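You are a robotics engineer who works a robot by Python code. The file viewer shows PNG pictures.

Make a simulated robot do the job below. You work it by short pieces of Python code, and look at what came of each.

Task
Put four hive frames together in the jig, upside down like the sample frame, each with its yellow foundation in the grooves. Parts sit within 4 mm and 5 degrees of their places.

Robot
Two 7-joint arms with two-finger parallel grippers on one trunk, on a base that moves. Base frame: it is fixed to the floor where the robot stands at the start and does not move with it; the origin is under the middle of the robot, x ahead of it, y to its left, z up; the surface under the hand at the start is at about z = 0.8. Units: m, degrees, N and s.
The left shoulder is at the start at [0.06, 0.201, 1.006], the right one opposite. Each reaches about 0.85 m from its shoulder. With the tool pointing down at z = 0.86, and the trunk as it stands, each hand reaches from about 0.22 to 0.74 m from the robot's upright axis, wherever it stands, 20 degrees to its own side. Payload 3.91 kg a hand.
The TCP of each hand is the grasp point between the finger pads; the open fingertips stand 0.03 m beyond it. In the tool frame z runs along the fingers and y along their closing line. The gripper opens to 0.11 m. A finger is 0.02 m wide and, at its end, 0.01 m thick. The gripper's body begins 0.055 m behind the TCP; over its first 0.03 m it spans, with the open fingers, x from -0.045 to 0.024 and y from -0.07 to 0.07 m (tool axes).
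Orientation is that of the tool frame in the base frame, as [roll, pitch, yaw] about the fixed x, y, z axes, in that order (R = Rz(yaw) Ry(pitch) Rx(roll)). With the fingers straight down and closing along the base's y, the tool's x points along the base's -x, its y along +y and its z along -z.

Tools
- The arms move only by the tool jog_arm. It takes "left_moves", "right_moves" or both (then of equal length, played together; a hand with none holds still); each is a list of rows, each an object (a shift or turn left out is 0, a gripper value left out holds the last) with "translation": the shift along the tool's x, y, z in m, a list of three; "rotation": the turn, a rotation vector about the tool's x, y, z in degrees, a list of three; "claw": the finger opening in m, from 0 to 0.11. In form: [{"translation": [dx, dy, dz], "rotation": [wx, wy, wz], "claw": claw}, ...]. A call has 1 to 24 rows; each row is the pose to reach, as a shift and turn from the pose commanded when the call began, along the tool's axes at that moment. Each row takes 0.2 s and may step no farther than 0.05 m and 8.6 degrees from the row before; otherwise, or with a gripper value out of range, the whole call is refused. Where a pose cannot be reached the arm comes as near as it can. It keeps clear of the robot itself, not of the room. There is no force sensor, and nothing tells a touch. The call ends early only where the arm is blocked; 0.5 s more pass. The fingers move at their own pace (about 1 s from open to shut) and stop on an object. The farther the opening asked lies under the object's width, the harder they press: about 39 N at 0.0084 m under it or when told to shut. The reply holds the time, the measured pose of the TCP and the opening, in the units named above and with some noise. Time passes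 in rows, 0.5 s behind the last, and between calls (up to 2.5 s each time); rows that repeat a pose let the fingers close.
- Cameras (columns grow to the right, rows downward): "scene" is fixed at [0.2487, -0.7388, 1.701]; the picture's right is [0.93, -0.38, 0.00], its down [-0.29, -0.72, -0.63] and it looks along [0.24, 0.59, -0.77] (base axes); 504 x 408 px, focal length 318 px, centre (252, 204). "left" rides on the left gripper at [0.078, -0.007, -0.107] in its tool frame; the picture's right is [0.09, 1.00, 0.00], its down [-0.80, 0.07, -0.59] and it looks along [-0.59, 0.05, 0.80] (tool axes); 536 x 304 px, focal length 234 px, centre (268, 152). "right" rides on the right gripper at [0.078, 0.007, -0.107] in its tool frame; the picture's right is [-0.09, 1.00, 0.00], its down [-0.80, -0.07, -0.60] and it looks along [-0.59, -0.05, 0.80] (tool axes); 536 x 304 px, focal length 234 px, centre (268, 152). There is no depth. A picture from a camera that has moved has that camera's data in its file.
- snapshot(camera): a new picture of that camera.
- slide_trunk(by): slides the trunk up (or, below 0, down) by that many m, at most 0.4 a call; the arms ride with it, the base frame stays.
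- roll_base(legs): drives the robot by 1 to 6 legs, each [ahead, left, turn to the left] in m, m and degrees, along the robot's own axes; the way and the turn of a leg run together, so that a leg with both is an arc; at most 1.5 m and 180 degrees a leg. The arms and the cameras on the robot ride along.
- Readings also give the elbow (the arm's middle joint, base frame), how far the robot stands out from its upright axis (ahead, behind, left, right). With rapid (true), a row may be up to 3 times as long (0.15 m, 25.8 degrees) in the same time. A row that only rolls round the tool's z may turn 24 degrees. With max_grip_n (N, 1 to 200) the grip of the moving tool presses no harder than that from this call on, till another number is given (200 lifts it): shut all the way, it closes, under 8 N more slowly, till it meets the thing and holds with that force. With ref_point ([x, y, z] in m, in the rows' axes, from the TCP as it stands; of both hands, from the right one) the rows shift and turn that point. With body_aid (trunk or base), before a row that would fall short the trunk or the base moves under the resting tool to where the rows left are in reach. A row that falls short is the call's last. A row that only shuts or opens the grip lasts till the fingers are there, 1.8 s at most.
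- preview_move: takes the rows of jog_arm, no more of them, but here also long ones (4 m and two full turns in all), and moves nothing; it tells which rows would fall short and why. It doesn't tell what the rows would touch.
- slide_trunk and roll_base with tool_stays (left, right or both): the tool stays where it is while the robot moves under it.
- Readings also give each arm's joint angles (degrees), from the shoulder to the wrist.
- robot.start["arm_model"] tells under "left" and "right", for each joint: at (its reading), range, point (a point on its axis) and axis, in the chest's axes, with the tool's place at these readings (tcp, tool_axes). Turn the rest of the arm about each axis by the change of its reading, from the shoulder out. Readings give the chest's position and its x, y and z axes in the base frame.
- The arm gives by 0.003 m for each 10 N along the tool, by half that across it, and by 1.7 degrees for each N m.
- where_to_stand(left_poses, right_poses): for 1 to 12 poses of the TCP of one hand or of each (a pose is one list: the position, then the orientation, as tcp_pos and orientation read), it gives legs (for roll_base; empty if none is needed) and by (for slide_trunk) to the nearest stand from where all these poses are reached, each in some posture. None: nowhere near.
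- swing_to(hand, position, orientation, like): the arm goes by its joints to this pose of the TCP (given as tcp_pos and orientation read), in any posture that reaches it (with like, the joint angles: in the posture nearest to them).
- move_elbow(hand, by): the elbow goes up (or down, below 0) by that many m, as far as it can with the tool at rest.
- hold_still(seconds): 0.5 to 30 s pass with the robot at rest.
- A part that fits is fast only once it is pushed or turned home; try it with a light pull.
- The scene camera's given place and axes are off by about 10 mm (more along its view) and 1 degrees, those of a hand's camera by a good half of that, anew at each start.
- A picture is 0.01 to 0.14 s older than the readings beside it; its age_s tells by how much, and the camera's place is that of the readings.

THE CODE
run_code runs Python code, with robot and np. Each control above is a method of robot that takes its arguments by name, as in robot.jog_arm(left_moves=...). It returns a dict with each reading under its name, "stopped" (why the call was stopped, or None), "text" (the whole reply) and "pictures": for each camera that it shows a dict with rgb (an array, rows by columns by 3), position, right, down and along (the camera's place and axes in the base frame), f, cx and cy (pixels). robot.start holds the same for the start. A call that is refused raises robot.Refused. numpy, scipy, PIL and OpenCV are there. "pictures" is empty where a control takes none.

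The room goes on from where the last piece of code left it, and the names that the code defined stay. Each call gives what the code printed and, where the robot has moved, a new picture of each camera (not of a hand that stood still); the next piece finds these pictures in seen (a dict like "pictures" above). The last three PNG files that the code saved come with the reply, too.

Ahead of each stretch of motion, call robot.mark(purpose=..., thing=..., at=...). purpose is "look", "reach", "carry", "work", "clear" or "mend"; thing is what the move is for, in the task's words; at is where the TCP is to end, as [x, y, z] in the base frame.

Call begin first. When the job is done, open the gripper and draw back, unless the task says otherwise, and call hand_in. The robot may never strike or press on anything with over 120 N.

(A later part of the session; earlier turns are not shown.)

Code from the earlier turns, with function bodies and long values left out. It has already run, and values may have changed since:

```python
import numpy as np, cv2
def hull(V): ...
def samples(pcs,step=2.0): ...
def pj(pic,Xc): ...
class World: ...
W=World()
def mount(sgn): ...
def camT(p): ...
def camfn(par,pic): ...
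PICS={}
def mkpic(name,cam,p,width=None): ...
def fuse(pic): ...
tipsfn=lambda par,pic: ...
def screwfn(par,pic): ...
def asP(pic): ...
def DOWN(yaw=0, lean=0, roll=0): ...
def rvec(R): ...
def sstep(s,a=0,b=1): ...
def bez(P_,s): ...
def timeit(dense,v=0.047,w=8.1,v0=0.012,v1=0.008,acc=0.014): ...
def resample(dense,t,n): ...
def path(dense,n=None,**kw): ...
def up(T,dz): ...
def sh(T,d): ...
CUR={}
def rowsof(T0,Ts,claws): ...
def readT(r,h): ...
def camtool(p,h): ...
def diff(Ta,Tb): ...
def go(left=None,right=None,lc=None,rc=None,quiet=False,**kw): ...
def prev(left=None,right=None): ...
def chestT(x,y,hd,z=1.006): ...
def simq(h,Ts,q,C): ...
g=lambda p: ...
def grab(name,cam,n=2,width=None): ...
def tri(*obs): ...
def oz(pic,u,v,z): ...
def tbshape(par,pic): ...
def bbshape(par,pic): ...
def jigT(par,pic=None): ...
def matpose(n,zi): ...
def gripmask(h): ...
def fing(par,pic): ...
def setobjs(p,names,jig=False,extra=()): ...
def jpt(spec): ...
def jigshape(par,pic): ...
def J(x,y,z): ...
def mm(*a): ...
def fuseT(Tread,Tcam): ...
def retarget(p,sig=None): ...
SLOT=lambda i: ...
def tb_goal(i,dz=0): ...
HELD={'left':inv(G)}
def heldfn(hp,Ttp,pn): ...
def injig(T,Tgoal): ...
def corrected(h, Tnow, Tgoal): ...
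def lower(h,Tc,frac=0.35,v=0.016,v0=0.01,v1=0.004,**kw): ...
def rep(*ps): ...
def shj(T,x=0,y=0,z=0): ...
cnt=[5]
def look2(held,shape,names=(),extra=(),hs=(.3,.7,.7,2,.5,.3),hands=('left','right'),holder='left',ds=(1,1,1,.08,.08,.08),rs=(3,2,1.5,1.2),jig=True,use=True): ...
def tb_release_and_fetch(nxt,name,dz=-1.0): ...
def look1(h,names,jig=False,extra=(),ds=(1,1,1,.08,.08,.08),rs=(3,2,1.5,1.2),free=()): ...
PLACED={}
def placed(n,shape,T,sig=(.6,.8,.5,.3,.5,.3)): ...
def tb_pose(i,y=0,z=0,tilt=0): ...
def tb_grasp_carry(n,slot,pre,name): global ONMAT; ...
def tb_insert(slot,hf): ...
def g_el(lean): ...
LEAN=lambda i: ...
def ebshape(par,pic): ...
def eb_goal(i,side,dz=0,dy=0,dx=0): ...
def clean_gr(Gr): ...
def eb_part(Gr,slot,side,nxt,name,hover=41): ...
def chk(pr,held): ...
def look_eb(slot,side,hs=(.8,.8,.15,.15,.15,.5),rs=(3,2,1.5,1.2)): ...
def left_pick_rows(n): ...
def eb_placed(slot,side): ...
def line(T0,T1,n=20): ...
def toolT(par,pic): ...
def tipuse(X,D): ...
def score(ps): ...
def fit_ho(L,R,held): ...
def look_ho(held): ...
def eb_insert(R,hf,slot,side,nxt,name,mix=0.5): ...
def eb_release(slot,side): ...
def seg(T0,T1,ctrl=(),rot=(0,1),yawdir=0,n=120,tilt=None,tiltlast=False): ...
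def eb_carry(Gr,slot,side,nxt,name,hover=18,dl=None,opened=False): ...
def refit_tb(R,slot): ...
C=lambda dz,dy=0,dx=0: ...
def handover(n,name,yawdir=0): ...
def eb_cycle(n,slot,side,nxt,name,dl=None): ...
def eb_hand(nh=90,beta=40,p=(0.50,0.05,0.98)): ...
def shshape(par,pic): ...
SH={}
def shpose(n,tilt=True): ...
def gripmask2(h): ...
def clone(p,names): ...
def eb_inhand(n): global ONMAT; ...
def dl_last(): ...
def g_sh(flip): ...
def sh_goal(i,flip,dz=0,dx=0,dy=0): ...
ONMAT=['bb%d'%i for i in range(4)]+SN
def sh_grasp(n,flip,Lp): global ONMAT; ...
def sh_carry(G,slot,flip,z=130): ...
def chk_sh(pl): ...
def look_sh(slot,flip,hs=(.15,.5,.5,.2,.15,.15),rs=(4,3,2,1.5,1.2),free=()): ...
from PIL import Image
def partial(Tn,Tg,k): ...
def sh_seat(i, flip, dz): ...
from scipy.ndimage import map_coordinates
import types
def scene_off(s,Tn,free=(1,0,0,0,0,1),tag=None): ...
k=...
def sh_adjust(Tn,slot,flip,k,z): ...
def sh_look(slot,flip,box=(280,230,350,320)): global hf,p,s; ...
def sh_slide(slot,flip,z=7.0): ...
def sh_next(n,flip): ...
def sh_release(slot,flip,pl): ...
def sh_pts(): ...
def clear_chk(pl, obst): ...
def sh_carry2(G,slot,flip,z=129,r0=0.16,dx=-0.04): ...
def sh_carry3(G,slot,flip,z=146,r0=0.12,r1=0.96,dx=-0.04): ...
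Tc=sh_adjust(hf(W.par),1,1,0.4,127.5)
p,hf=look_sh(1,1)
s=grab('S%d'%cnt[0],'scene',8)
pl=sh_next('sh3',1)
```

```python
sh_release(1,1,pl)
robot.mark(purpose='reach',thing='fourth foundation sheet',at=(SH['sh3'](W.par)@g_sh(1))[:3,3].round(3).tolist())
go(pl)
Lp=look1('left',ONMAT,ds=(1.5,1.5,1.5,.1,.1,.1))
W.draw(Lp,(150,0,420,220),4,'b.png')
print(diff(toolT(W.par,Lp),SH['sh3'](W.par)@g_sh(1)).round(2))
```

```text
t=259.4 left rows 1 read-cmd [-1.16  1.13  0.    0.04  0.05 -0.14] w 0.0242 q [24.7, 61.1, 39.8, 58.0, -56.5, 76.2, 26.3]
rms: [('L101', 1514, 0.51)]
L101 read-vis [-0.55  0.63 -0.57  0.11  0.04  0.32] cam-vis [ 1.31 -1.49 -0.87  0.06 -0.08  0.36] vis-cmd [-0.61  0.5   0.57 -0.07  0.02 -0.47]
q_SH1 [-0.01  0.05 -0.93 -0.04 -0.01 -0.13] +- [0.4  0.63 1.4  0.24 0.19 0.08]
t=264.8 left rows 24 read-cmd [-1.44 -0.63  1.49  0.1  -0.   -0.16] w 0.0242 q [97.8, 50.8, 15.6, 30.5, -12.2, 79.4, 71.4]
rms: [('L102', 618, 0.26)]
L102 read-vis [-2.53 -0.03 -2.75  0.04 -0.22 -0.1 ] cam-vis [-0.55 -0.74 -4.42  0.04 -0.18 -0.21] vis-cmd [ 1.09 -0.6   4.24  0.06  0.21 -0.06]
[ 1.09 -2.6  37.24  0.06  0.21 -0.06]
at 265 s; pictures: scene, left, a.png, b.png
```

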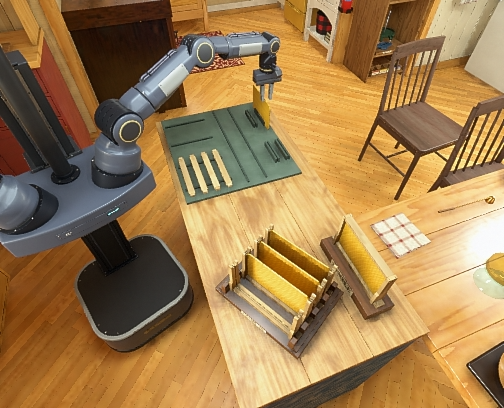

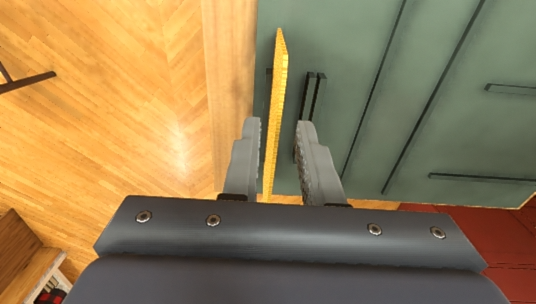

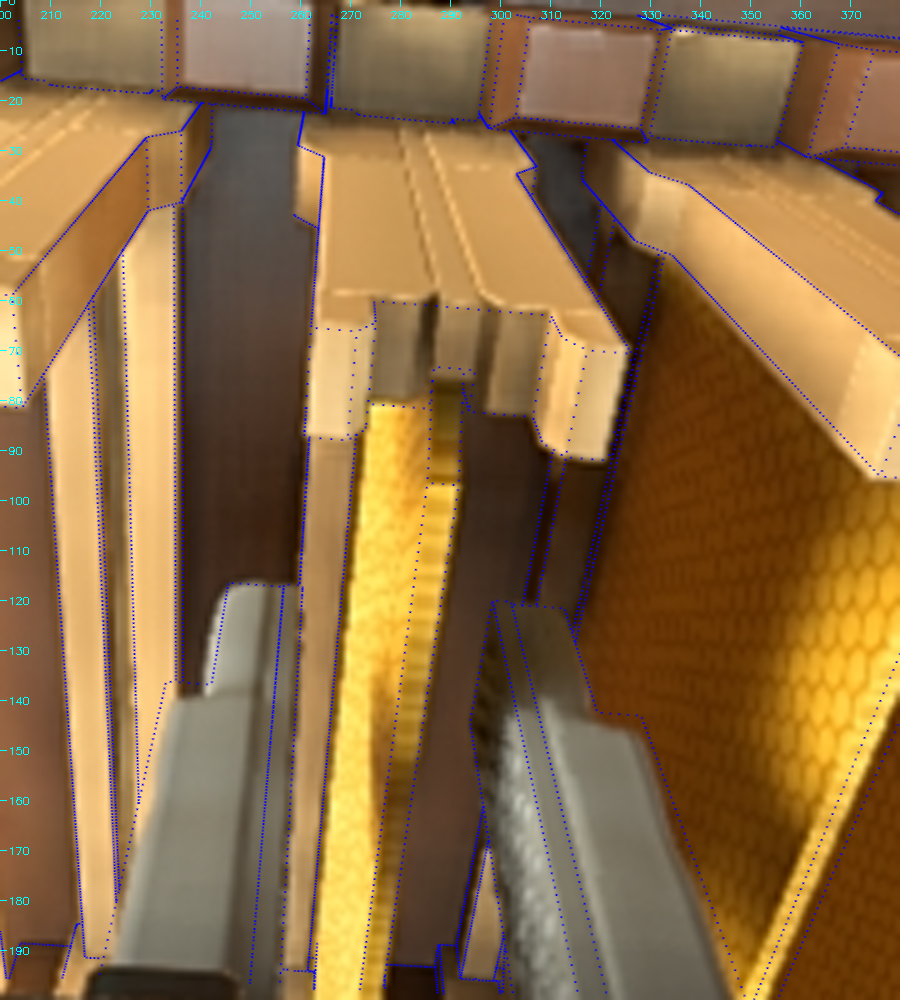

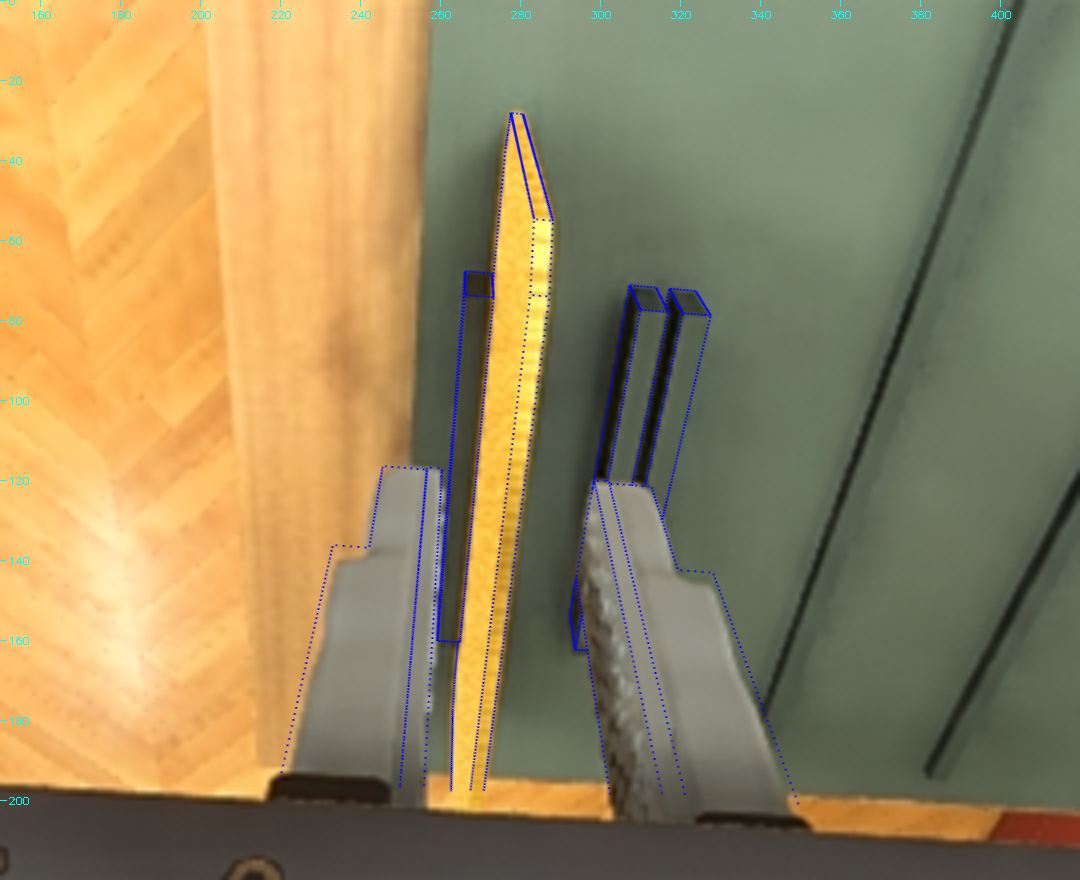

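```python
G=sh_grasp('sh3',1,Lp)
pl=sh_carry3(G,0,1,dx=-0.06)
print(len(pl)); print(clear_chk(pl,[(jigT(W.par),(-95,-110,0),(95,110,140))])); chk_sh(pl[:4]+pl[-4:])
prev(pl[:24])
```

```text
t=267.0 left rows 6 read-cmd [-0.27  0.27  0.94 -0.05  0.02 -0.22] w 0.002 q [98.1, 53.5, 15.1, 32.3, -11.9, 74.8, 71.2]
rms: [('L103', 448, 0.29)]
g_sh3 [-0.15 -0.09  1.1   0.02 -0.02 -0.03] +- [0.1  0.18 0.48 0.09 0.06 0.14]
L103 read-vis [-0.95  1.21 -2.27 -0.06 -0.   -0.01] cam-vis [-1.78  0.47 -5.09 -0.03  0.03 -0.07] vis-cmd [ 0.68 -0.94  3.21  0.01  0.02 -0.21]
moved on mat [ 0.09 -0.52  0.04 -0.03 -0.21 -0.17]
24
[632, 625, 598, 559, 515, 471, 427, 384, 342, 302, 265, 230, 199, 168, 130, 89, 54, 47, 44, 39, 32, 23, 14, 3]
[[0.774, 0.335, 0.828], [0.782, 0.538, 0.828]] [[589.0, 506.0, 7.0], [688.0, 684.0, 7.0]]
[[0.765, 0.33, 0.856], [0.772, 0.534, 0.856]] [[579.0, 506.0, 35.0], [678.0, 685.0, 35.0]]
[[0.744, 0.31, 0.886], [0.751, 0.514, 0.886]] [[551.0, 498.0, 64.0], [650.0, 676.0, 64.0]]
[[0.717, 0.278, 0.911], [0.74, 0.481, 0.911]] [[513.0, 481.0, 90.0], [625.0, 652.0, 90.0]]
[[0.372, -0.298, 0.993], [0.496, -0.461, 0.993]] [[-56.0, 125.0, 172.0], [-20.0, -76.0, 172.0]]
[[0.368, -0.315, 0.984], [0.474, -0.489, 0.984]] [[-68.0, 112.0, 163.0], [-53.0, -91.0, 163.0]]
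[[0.366, -0.324, 0.976], [0.46, -0.505, 0.976]] [[-73.0, 105.0, 154.0], [-73.0, -99.0, 154.0]]
[[0.365, -0.328, 0.964], [0.457, -0.51, 0.964]] [[-77.0, 102.0, 143.0], [-77.0, -102.0, 143.0]]
every row is in reach
at 267 s; pictures: scene, left, a.png
```

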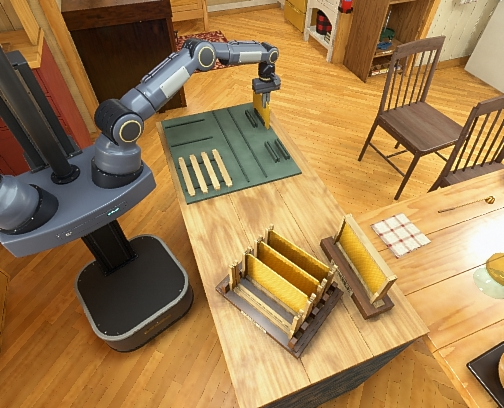

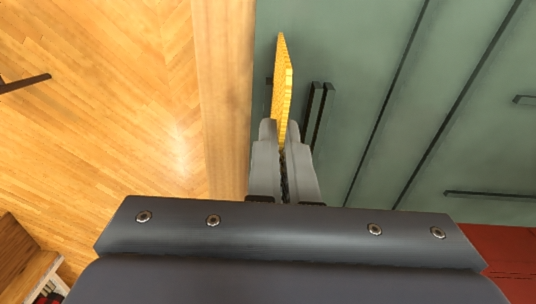

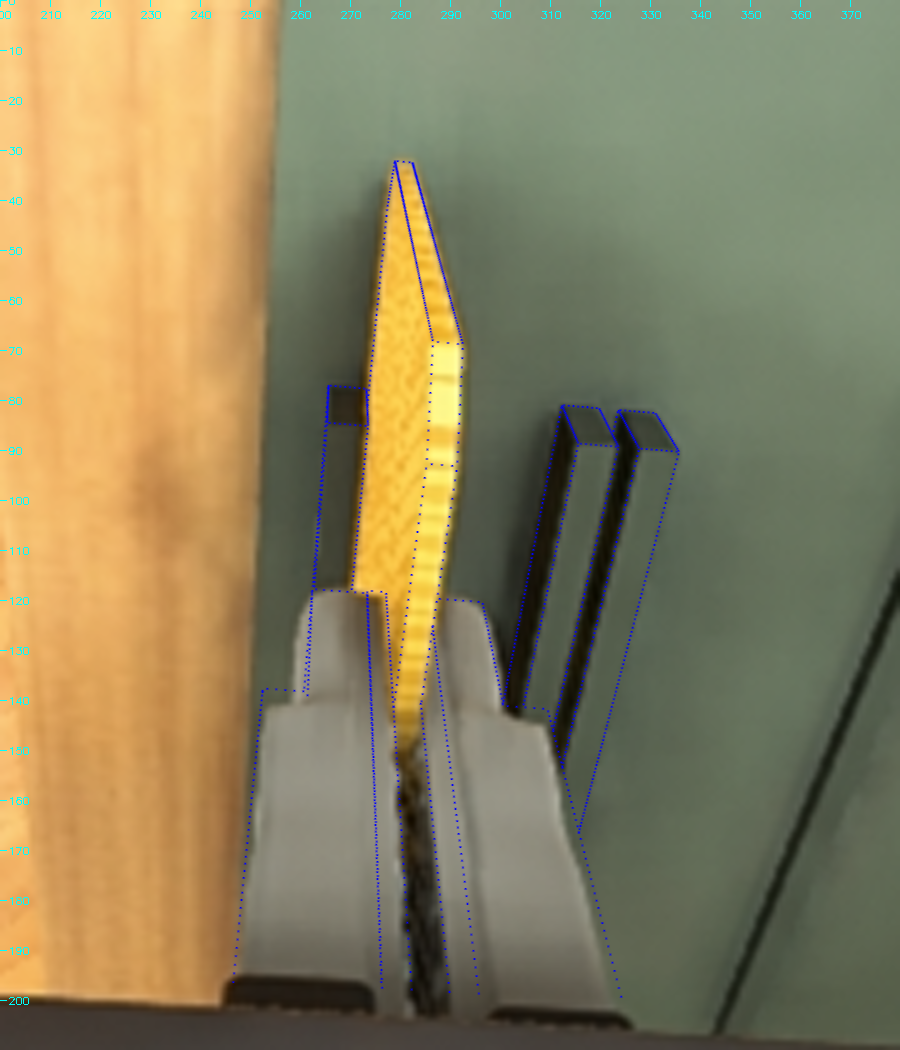

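```python
c=CUR['left']
pl[0]=up(c,0.024); pl[1]=sh(up(c,0.054),np.array([-0.005,-0.003,0]))
print([round(float(np.linalg.norm(b[:3,3]-a[:3,3])),4) for a,b in zip([c]+pl[:3],pl[:4])])
robot.mark(purpose='carry',thing='fourth foundation sheet',at=(sh_goal(0,1,9)@G)[:3,3].round(3).tolist())
go(pl)
sh_look(0,1,box=(250,255,320,345))
```

```text
[0.024, 0.0306, 0.0409, 0.0473]
t=273.0 left rows 24 read-cmd [-0.05 -0.82  2.88 -0.38  0.05 -0.15] w 0.002 q [15.3, 56.9, 49.8, 46.7, -58.9, 94.9, 28.1]
rms: [('L104', 2052, 0.38)]
h_104 [-0.05  0.04 -0.12  0.07 -0.01  0.05] +- [0.09 0.18 0.45 0.15 0.09 0.12]
L104 read-vis [-0.05  0.36 -0.66 -0.12  0.03  0.06] cam-vis [ 2.08 -0.99 -1.22  0.04 -0.03  0.05] vis-cmd [ 0.   -1.18  3.54 -0.26  0.02 -0.21]
sheet vs goal [ -0.66  -1.53 146.7   -0.29   0.15  -0.17] corners [[-0.4, -1.5, 146.2], [-1.0, -1.5, 147.2]]
o_S104 [-0.62  0.    0.   -0.    0.    0.13] +- [2.18 0.01 0.01 0.01 0.01 1.23]
S104 [[0.4, -0.0, -0.0], [0.8, -0.0, -0.0], [0.4, -0.0, -0.0]]
at 273 s; pictures: scene, left, a.png, b.png
```

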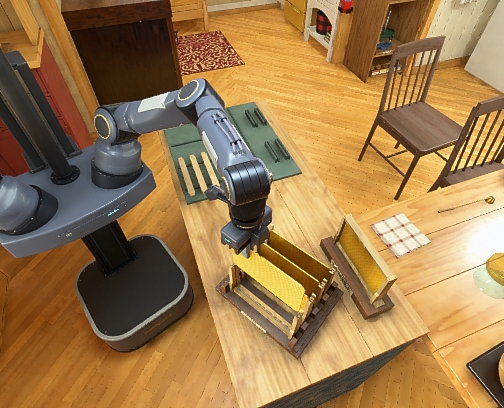

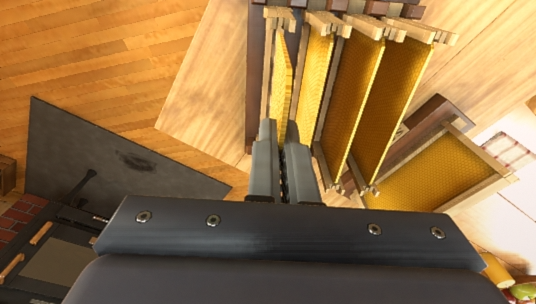

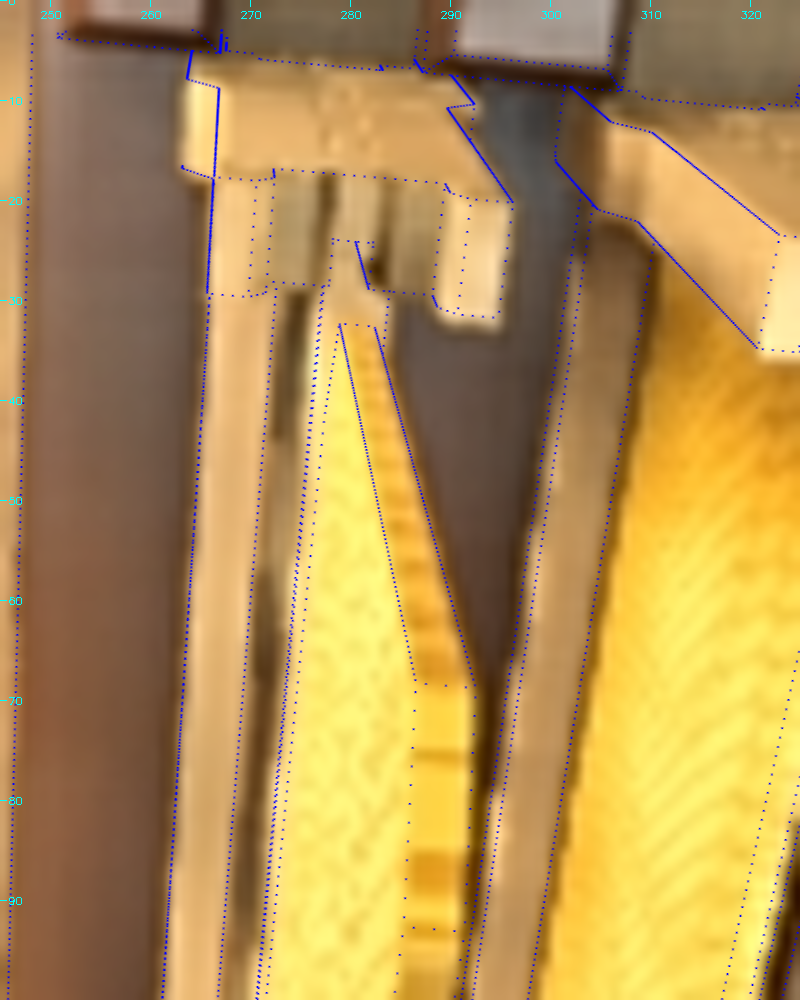

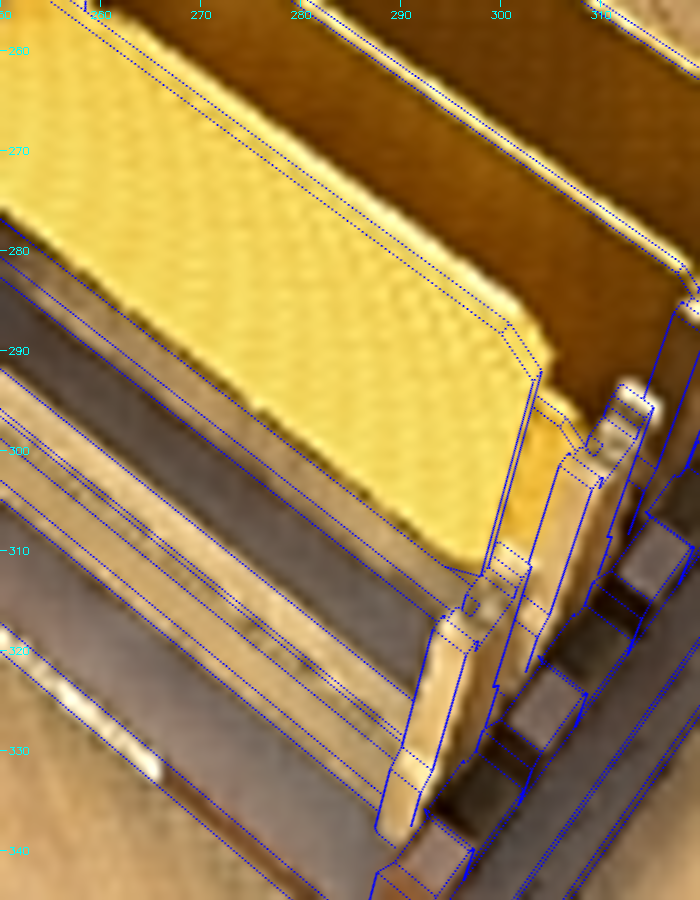

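```python
Tc=sh_adjust(hf(W.par),0,1,0.7,125)
pl=lower('left',Tc,frac=0.5,v=0.009,v0=0.006,v1=0.003); go(pl)
sh_look(0,1,box=(250,255,320,345))
```

```text
t=274.0 left rows 3 read-cmd [-1.06 -0.95  1.77  0.15 -0.12 -0.16] w 0.002 q [16.1, 58.0, 48.8, 48.7, -59.0, 92.7, 29.1]
rms: [('L105', 1959, 0.37)]
h_105 [-0.05  0.05 -0.13  0.06  0.    0.04] +- [0.09 0.19 0.45 0.18 0.09 0.12]
L105 read-vis [ 0.01 -0.05 -1.82  0.09 -0.03  0.14] cam-vis [ 1.68 -2.03 -3.32  0.09 -0.11  0.09] vis-cmd [-1.07 -0.9   3.6   0.06 -0.09 -0.31]
sheet vs goal [ -0.54   0.81 124.82   0.15  -0.22  -0.15] corners [[-0.3, 0.8, 125.1], [-0.8, 0.8, 124.5]]
o_S105 [-2.14 -0.    0.    0.    0.    0.26] +- [1.89 0.01 0.01 0.01 0.01 1.16]
S105 [[1.7, -0.0, 0.0], [2.6, -0.0, 0.0], [1.7, -0.0, 0.0]]
at 274 s; pictures: scene, left, a.png, b.png
```

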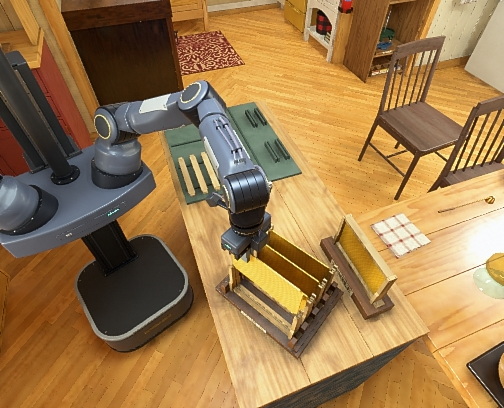

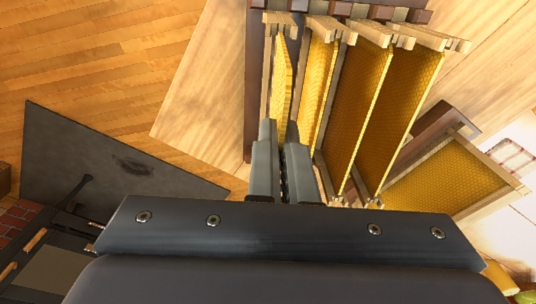

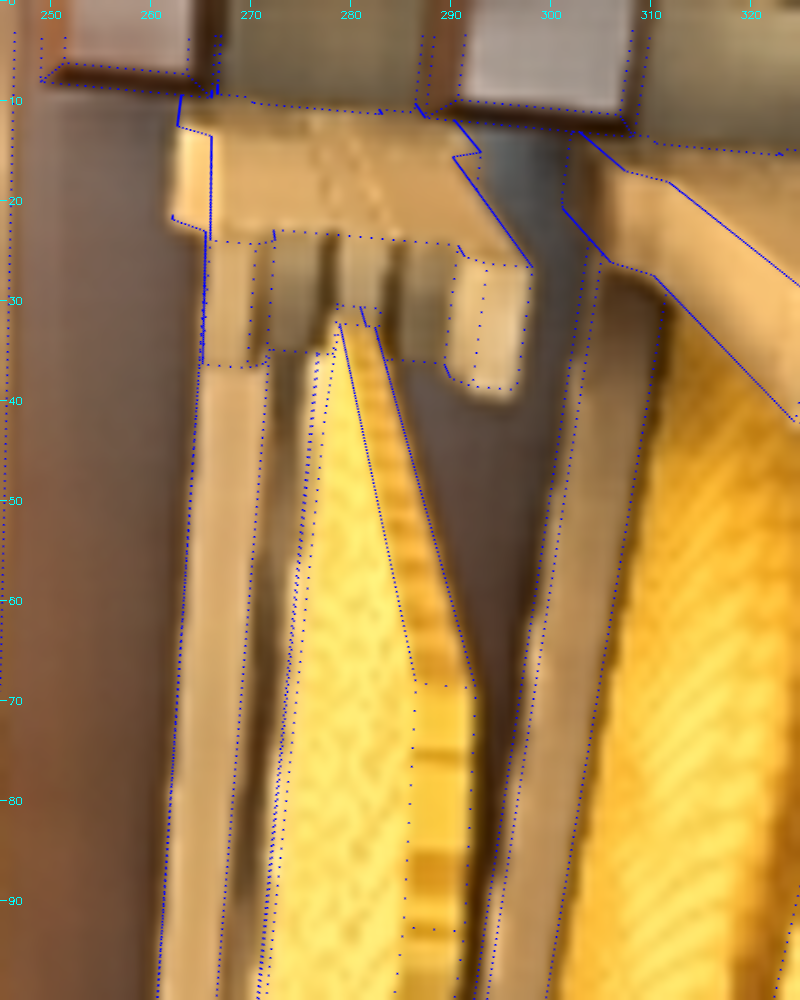

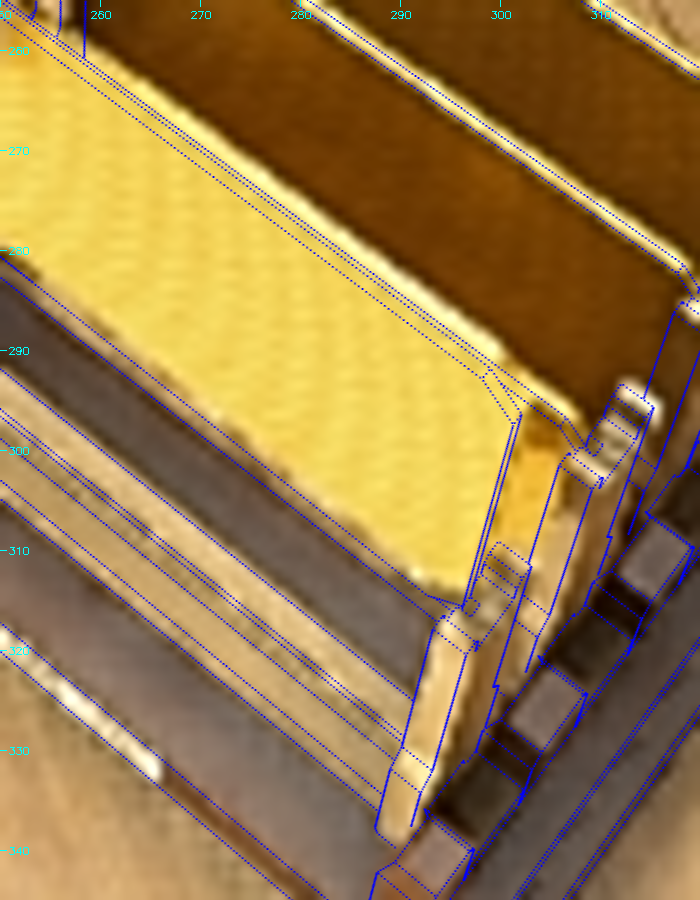

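```python
Tc=sh_adjust(hf(W.par),0,1,0.35,124.8)
go([up(Tc,-d*1e-3) for d in (2,5,9,13.5)])
sh_look(0,1,box=(250,255,320,345))
```

```text
t=275.0 left rows 4 read-cmd [-0.61 -1.34  2.45 -0.08  0.01 -0.32] w 0.002 q [17.3, 58.3, 48.6, 50.8, -58.9, 90.5, 29.7]
rms: [('L106', 2072, 0.45)]
h_106 [ 0.01 -0.17 -0.07 -0.13 -0.26 -0.  ] +- [0.08 0.18 0.44 0.16 0.05 0.1 ]
L106 read-vis [ 0.59 -0.49 -2.09  0.01 -0.02 -0.01] cam-vis [ 1.03 -0.72 -2.57 -0.05  0.    0.11] vis-cmd [-1.2  -0.84  4.54 -0.09  0.03 -0.31]
sheet vs goal [ -1.46   1.04 112.2    0.21   0.3   -0.14] corners [[-1.2, 1.0, 112.6], [-1.7, 1.0, 111.8]]
o_S106 [-2.7  -0.    0.    0.    0.    1.08] +- [0.82 0.01 0.01 0.01 0.01 0.68]
S106 [[0.8, -0.0, -0.0], [4.6, -0.0, -0.0], [0.8, -0.0, -0.0]]
at 275 s; pictures: scene, left, a.png, b.png
```

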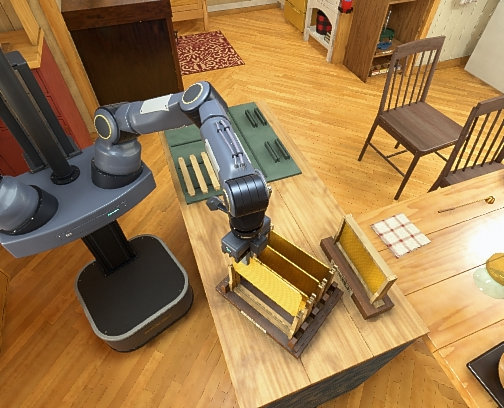

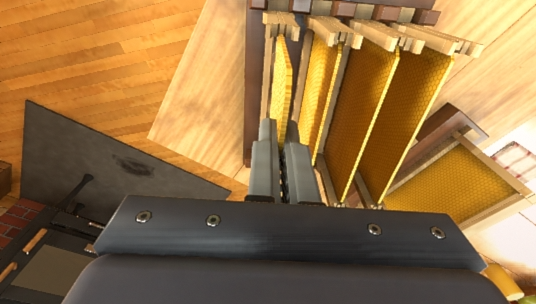

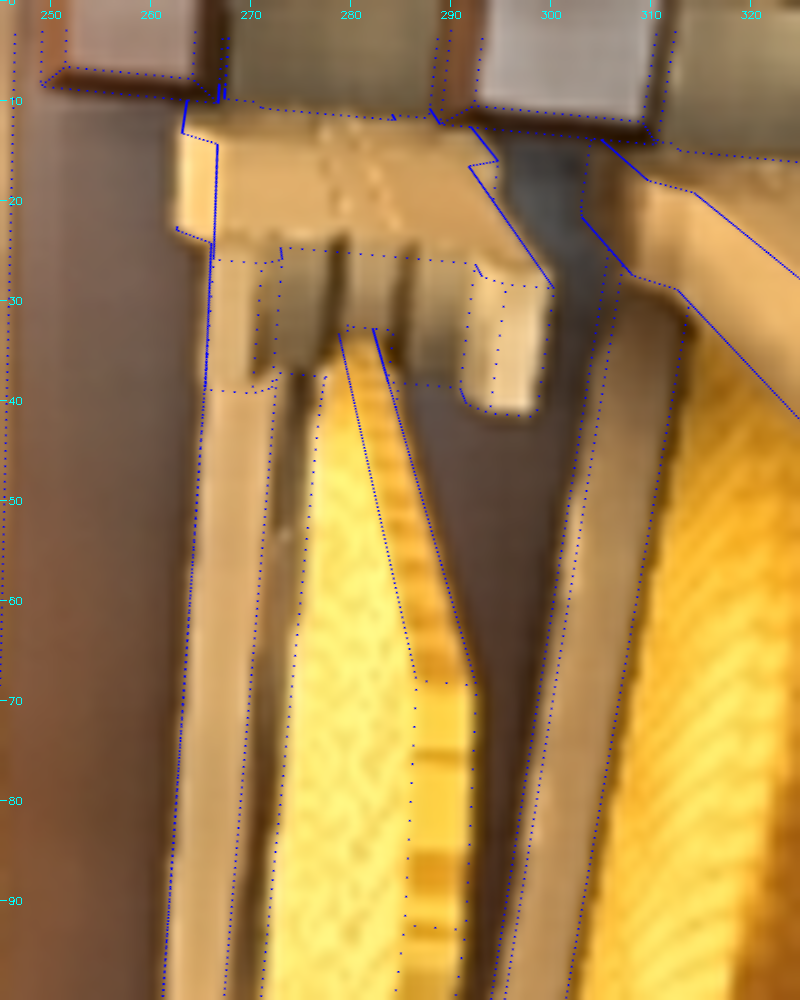

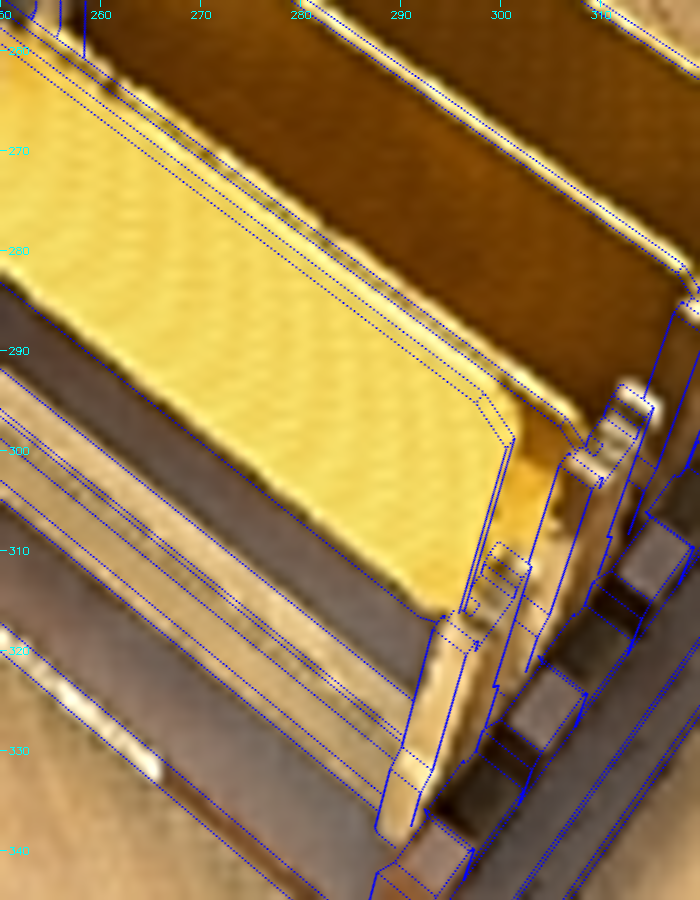

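```python
import cv2
def crop(p,box,sc): 
    x0,y0,x1,y1=box; return cv2.resize(np.clip(p['rgb'][y0:y1,x0:x1],0,255).astype(np.uint8),None,fx=sc,fy=sc,interpolation=cv2.INTER_CUBIC)
box=(282,300,312,345)
im=np.hstack([crop(PICS[k],box,14) for k in ('S104','S105','S106')]); Image.fromarray(im).save('a.png')
def shift(pa,pb,box):
    x0,y0,x1,y1=box; A=pa['rgb'][...,2].astype(np.float32); B=pb['rgb'][...,2].astype(np.float32)
    yy,xx=np.mgrid[y0:y1,x0:x1]; best=[]
    for du in np.arange(-1.5,1.51,.05):
        for dv in np.arange(-1.5,1.51,.05):
            b=map_coordinates(B,[yy+dv,xx+du],order=1); a=A[y0:y1,x0:x1]; best.append((np.corrcoef(a.ravel(),b.ravel())[0,1],du,dv))
    return np.round(max(best),2)
for a,b in (('S104','S105'),('S105','S106')): print(a,b,shift(PICS[a],PICS[b],(291,316,298,328)),shift(PICS[a],PICS[b],(304,300,311,310)))
```

```text
S104 S105 [0.99 0.   0.05] [ 0.62  0.35 -0.35]
S105 S106 [0.93 0.15 0.7 ] [ 0.84 -0.1   0.05]
at 275 s; pictures: a.png
```

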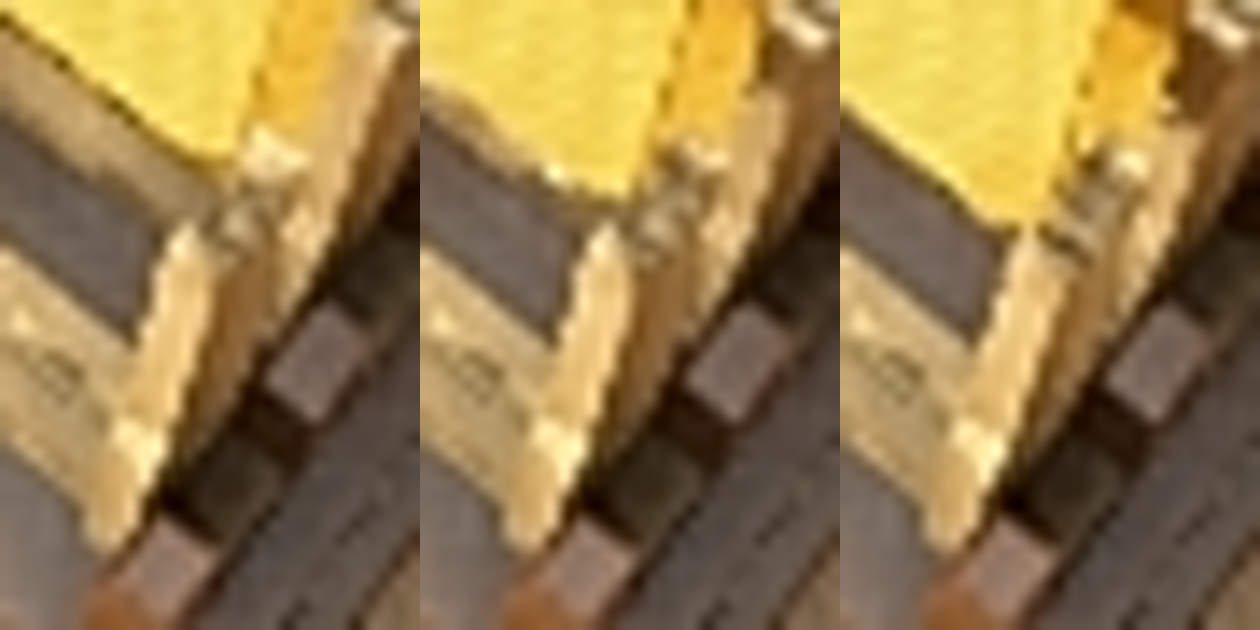

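```python
Tn=hf(W.par); Tc=corrected('left',Tn,sh_goal(0,1,102,dx=0.2))
print(injig(Tc@HELD['left'],CUR['left']@HELD['left']))
pl=lower('left',Tc,frac=0.6,v=0.003,v0=0.003,v1=0.002); go(pl)
sh_look(0,1,box=(250,255,320,345))
k=cnt[0]
im=np.hstack([crop(PICS[n],box,14) for n in ('S105','S106','S%d'%k)]); Image.fromarray(im).save('c.png')
for a,b in (('S105','S%d'%k),('S106','S%d'%k)): print(a,b,shift(PICS[a],PICS[b],(291,318,298,330)))
```

```text
[  1.69  -1.05 -10.19  -0.21  -0.3    0.14]
t=276.1 left rows 4 read-cmd [-0.16  0.18  3.04 -0.16 -0.03  0.24] w 0.002 q [17.9, 58.6, 48.0, 52.0, -59.2, 89.0, 30.6]
Traceback (most recent call last):
  File "code101", line 5, in <module>
    sh_look(0,1,box=(250,255,320,345))
    ~~~~~~~^^^^^^^^^^^^^^^^^^^^^^^^^^^
  File "code85", line 6, in sh_look
    p,hf=look_sh(slot,flip); W.draw(p,(245,0,325,100),10,'a.png')
         ~~~~~~~^^^^^^^^^^^
  File "code71", line 9, in look_sh
    W.fit([p],['d_'+p['name']],rs=rs[:2],thr=6,show=False)
    ~~~~~^^^^^^^^^^^^^^^^^^^^^^^^^^^^^^^^^^^^^^^^^^^^^^^^^
  File "code14", line 57, in fing
    o.append(box(-hx,hx,s_*w,s_*(w+2.5),-50,zt))
             ~~~^^^^^^^^^^^^^^^^^^^^^^^^^^^^^^^
TypeError: 'tuple' object is not callable
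at 276 s; pictures: scene, left
```

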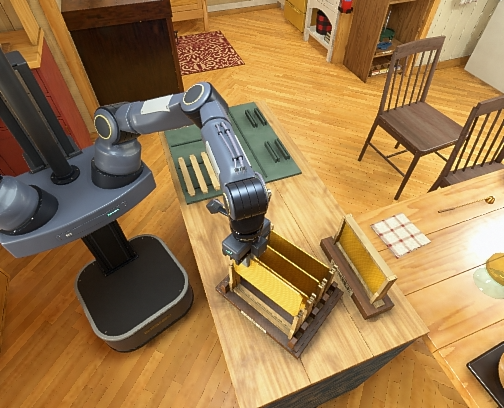

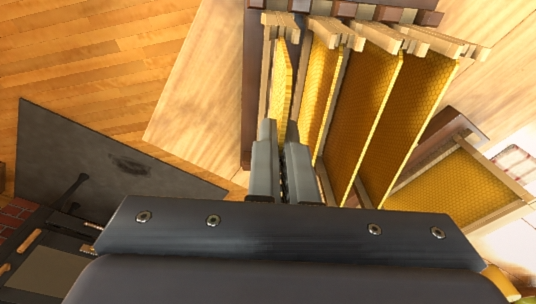

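```python
import gc, linecache
fs=[o for o in gc.get_objects() if isinstance(o,types.FunctionType) and o.__name__=='box']
print(fs,[f.__code__.co_filename for f in fs])
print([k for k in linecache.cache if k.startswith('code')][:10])
print(W.shapes.keys()); 
x=W.shapes['sh']; print(type(x)); 
y=x(W.par,None) if callable(x) else x
print(type(y),len(y),type(y[0]),y[0])
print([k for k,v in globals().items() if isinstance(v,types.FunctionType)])
```

```text
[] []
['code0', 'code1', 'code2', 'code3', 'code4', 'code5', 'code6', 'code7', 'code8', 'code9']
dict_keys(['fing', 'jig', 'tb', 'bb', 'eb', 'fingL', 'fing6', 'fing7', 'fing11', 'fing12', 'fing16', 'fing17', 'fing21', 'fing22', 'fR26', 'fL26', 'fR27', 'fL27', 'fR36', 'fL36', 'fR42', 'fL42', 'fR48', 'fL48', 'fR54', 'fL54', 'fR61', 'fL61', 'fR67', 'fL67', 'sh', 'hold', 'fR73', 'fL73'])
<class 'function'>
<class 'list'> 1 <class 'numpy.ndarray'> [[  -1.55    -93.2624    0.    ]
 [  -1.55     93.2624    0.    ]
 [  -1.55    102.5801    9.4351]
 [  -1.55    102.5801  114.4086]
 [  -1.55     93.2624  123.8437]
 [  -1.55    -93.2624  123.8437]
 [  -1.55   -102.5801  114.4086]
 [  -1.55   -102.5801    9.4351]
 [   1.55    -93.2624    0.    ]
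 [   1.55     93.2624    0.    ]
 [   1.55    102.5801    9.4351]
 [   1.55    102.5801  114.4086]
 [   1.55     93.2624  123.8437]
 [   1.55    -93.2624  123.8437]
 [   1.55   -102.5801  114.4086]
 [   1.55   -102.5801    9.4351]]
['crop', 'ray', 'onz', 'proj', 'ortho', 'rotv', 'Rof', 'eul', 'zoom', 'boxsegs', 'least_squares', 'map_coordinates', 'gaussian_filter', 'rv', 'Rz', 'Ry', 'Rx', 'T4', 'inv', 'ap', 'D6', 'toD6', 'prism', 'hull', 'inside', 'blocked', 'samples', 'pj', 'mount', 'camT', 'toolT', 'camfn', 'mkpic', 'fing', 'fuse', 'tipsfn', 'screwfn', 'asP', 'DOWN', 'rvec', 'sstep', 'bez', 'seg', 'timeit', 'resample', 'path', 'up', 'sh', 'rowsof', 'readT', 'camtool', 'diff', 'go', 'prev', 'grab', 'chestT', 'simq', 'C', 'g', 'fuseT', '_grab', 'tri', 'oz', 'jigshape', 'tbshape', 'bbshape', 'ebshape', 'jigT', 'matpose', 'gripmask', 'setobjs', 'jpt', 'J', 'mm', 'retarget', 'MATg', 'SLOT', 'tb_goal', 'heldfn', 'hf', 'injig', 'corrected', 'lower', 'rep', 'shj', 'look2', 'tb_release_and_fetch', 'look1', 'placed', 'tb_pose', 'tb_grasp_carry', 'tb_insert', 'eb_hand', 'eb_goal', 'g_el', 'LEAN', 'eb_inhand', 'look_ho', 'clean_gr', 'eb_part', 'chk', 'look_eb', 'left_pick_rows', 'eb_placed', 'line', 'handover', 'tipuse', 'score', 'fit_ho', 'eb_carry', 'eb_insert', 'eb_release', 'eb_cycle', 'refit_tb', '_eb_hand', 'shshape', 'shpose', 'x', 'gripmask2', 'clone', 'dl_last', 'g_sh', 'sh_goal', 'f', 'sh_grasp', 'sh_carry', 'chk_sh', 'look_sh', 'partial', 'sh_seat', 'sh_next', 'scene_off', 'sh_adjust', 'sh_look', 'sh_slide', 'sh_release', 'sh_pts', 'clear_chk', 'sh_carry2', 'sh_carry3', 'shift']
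at 276 s; pictures: none, as the robot has not moved
```

```python
def box(x0,x1,y0,y1,z0,z1):
    return np.array([[x,y,z] for x in (x0,x1) for y in (y0,y1) for z in (z0,z1)],float)
sh_look(0,1,box=(250,255,320,345))
k=cnt[0]; BX=(282,300,312,345)
im=np.hstack([crop(PICS[n],BX,14) for n in ('S105','S106','S%d'%k)]); Image.fromarray(im).save('c.png')
for a,b in (('S105','S106'),('S105','S%d'%k),('S106','S%d'%k)): print(a,b,shift(PICS[a],PICS[b],(291,318,298,330)))
```

```text
rms: [('L108', 1946, 0.39)]
h_108 [-0.06  0.12 -0.02  0.06 -0.03  0.01] +- [0.09 0.2  0.45 0.18 0.09 0.12]
L108 read-vis [ 1.07  0.4  -1.93  0.01  0.02  0.19] cam-vis [ 1.79 -0.5  -3.42 -0.02  0.08  0.04] vis-cmd [-1.23 -0.21  4.97 -0.17 -0.04  0.05]
sheet vs goal [  1.43  -0.33 102.78  -0.3   -0.26   0.38] corners [[0.8, -0.3, 102.2], [2.1, -0.3, 103.3]]
o_S108 [-1.94 -0.    0.    0.    0.    0.46] +- [0.31 0.01 0.01 0.01 0.01 0.33]
S108 [[1.1, 0.0, 0.0], [2.8, 0.0, 0.0], [1.1, 0.0, 0.0]]
S105 S106 [0.94 0.15 0.55]
S105 S108 [0.94 0.05 0.55]
S106 S108 [ 0.96  0.05 -0.55]
at 276 s; pictures: a.png, b.png, c.png
```

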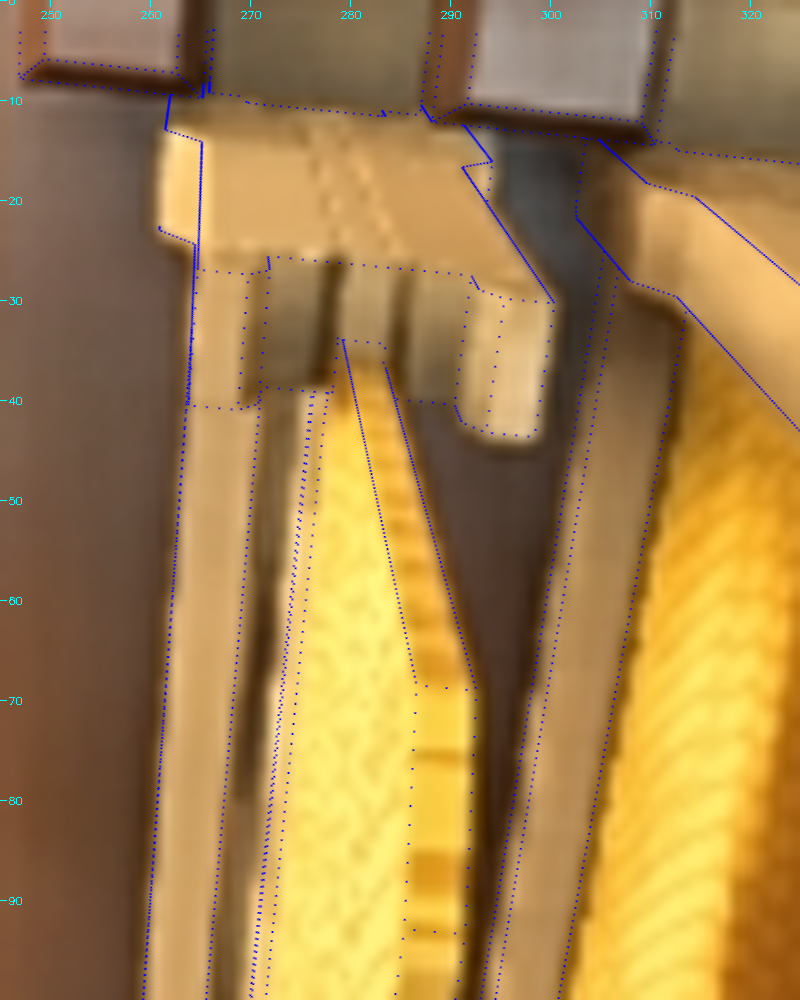

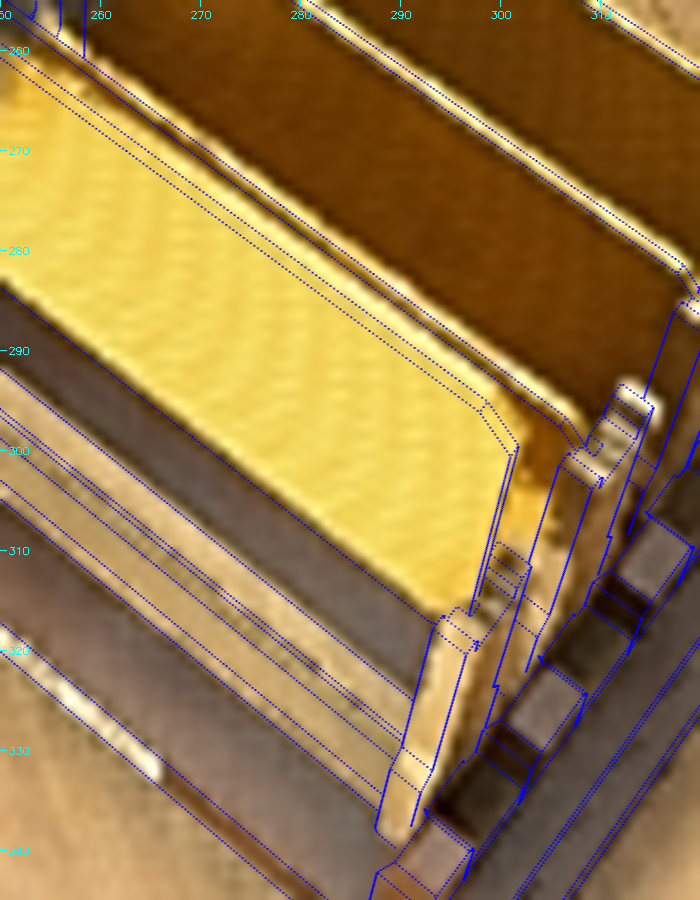

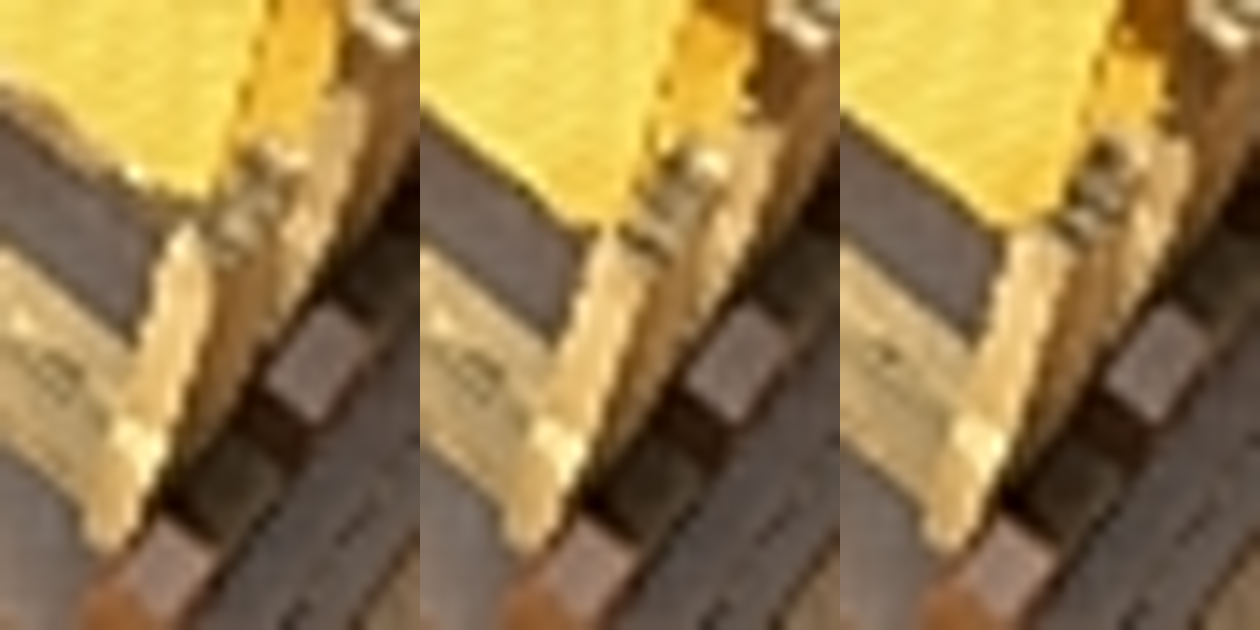

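```python
Tc=sh_adjust(hf(W.par),0,1,0.6,7.5)
pl=lower('left',up(Tc,0.003),frac=0.3,v=0.016,v0=0.006,v1=0.004)
go(pl+[Tc])
p,hf=look_sh(0,1); W.draw(p,(200,0,380,200),5,'a.png')
s=grab('S%d'%cnt[0],'scene',8); setobjs(s,[],True,[('sh',hf,True)]+list(PLACED.values()))
W.draw(s,(220,235,330,345),8,'b.png'); W.draw(s,(220,235,330,345),8,'c.png',model=False)
```

```text
t=278.3 left rows 9 read-cmd [-0.76 -0.31  2.55 -0.3   0.07  0.07] w 0.002 q [21.4, 65.0, 45.3, 56.8, -62.1, 79.1, 32.6]
rms: [('L109', 1442, 0.53)]
h_109 [-0.06  0.52  0.27 -0.04 -0.01  0.01] +- [0.09 0.25 0.44 0.2  0.15 0.13]
L109 read-vis [-0.24 -0.29 -1.34 -0.12 -0.15  0.11] cam-vis [ 0.14 -1.22 -1.56 -0.11 -0.22 -0.07] vis-cmd [-0.52 -0.02  3.89 -0.18  0.22 -0.04]
sheet vs goal [ 0.68 -0.23  6.51  0.09  0.12  0.05] corners [[0.6, -0.2, 6.7], [0.8, -0.2, 6.3]]
at 278 s; pictures: scene, left, a.png, b.png, c.png
```

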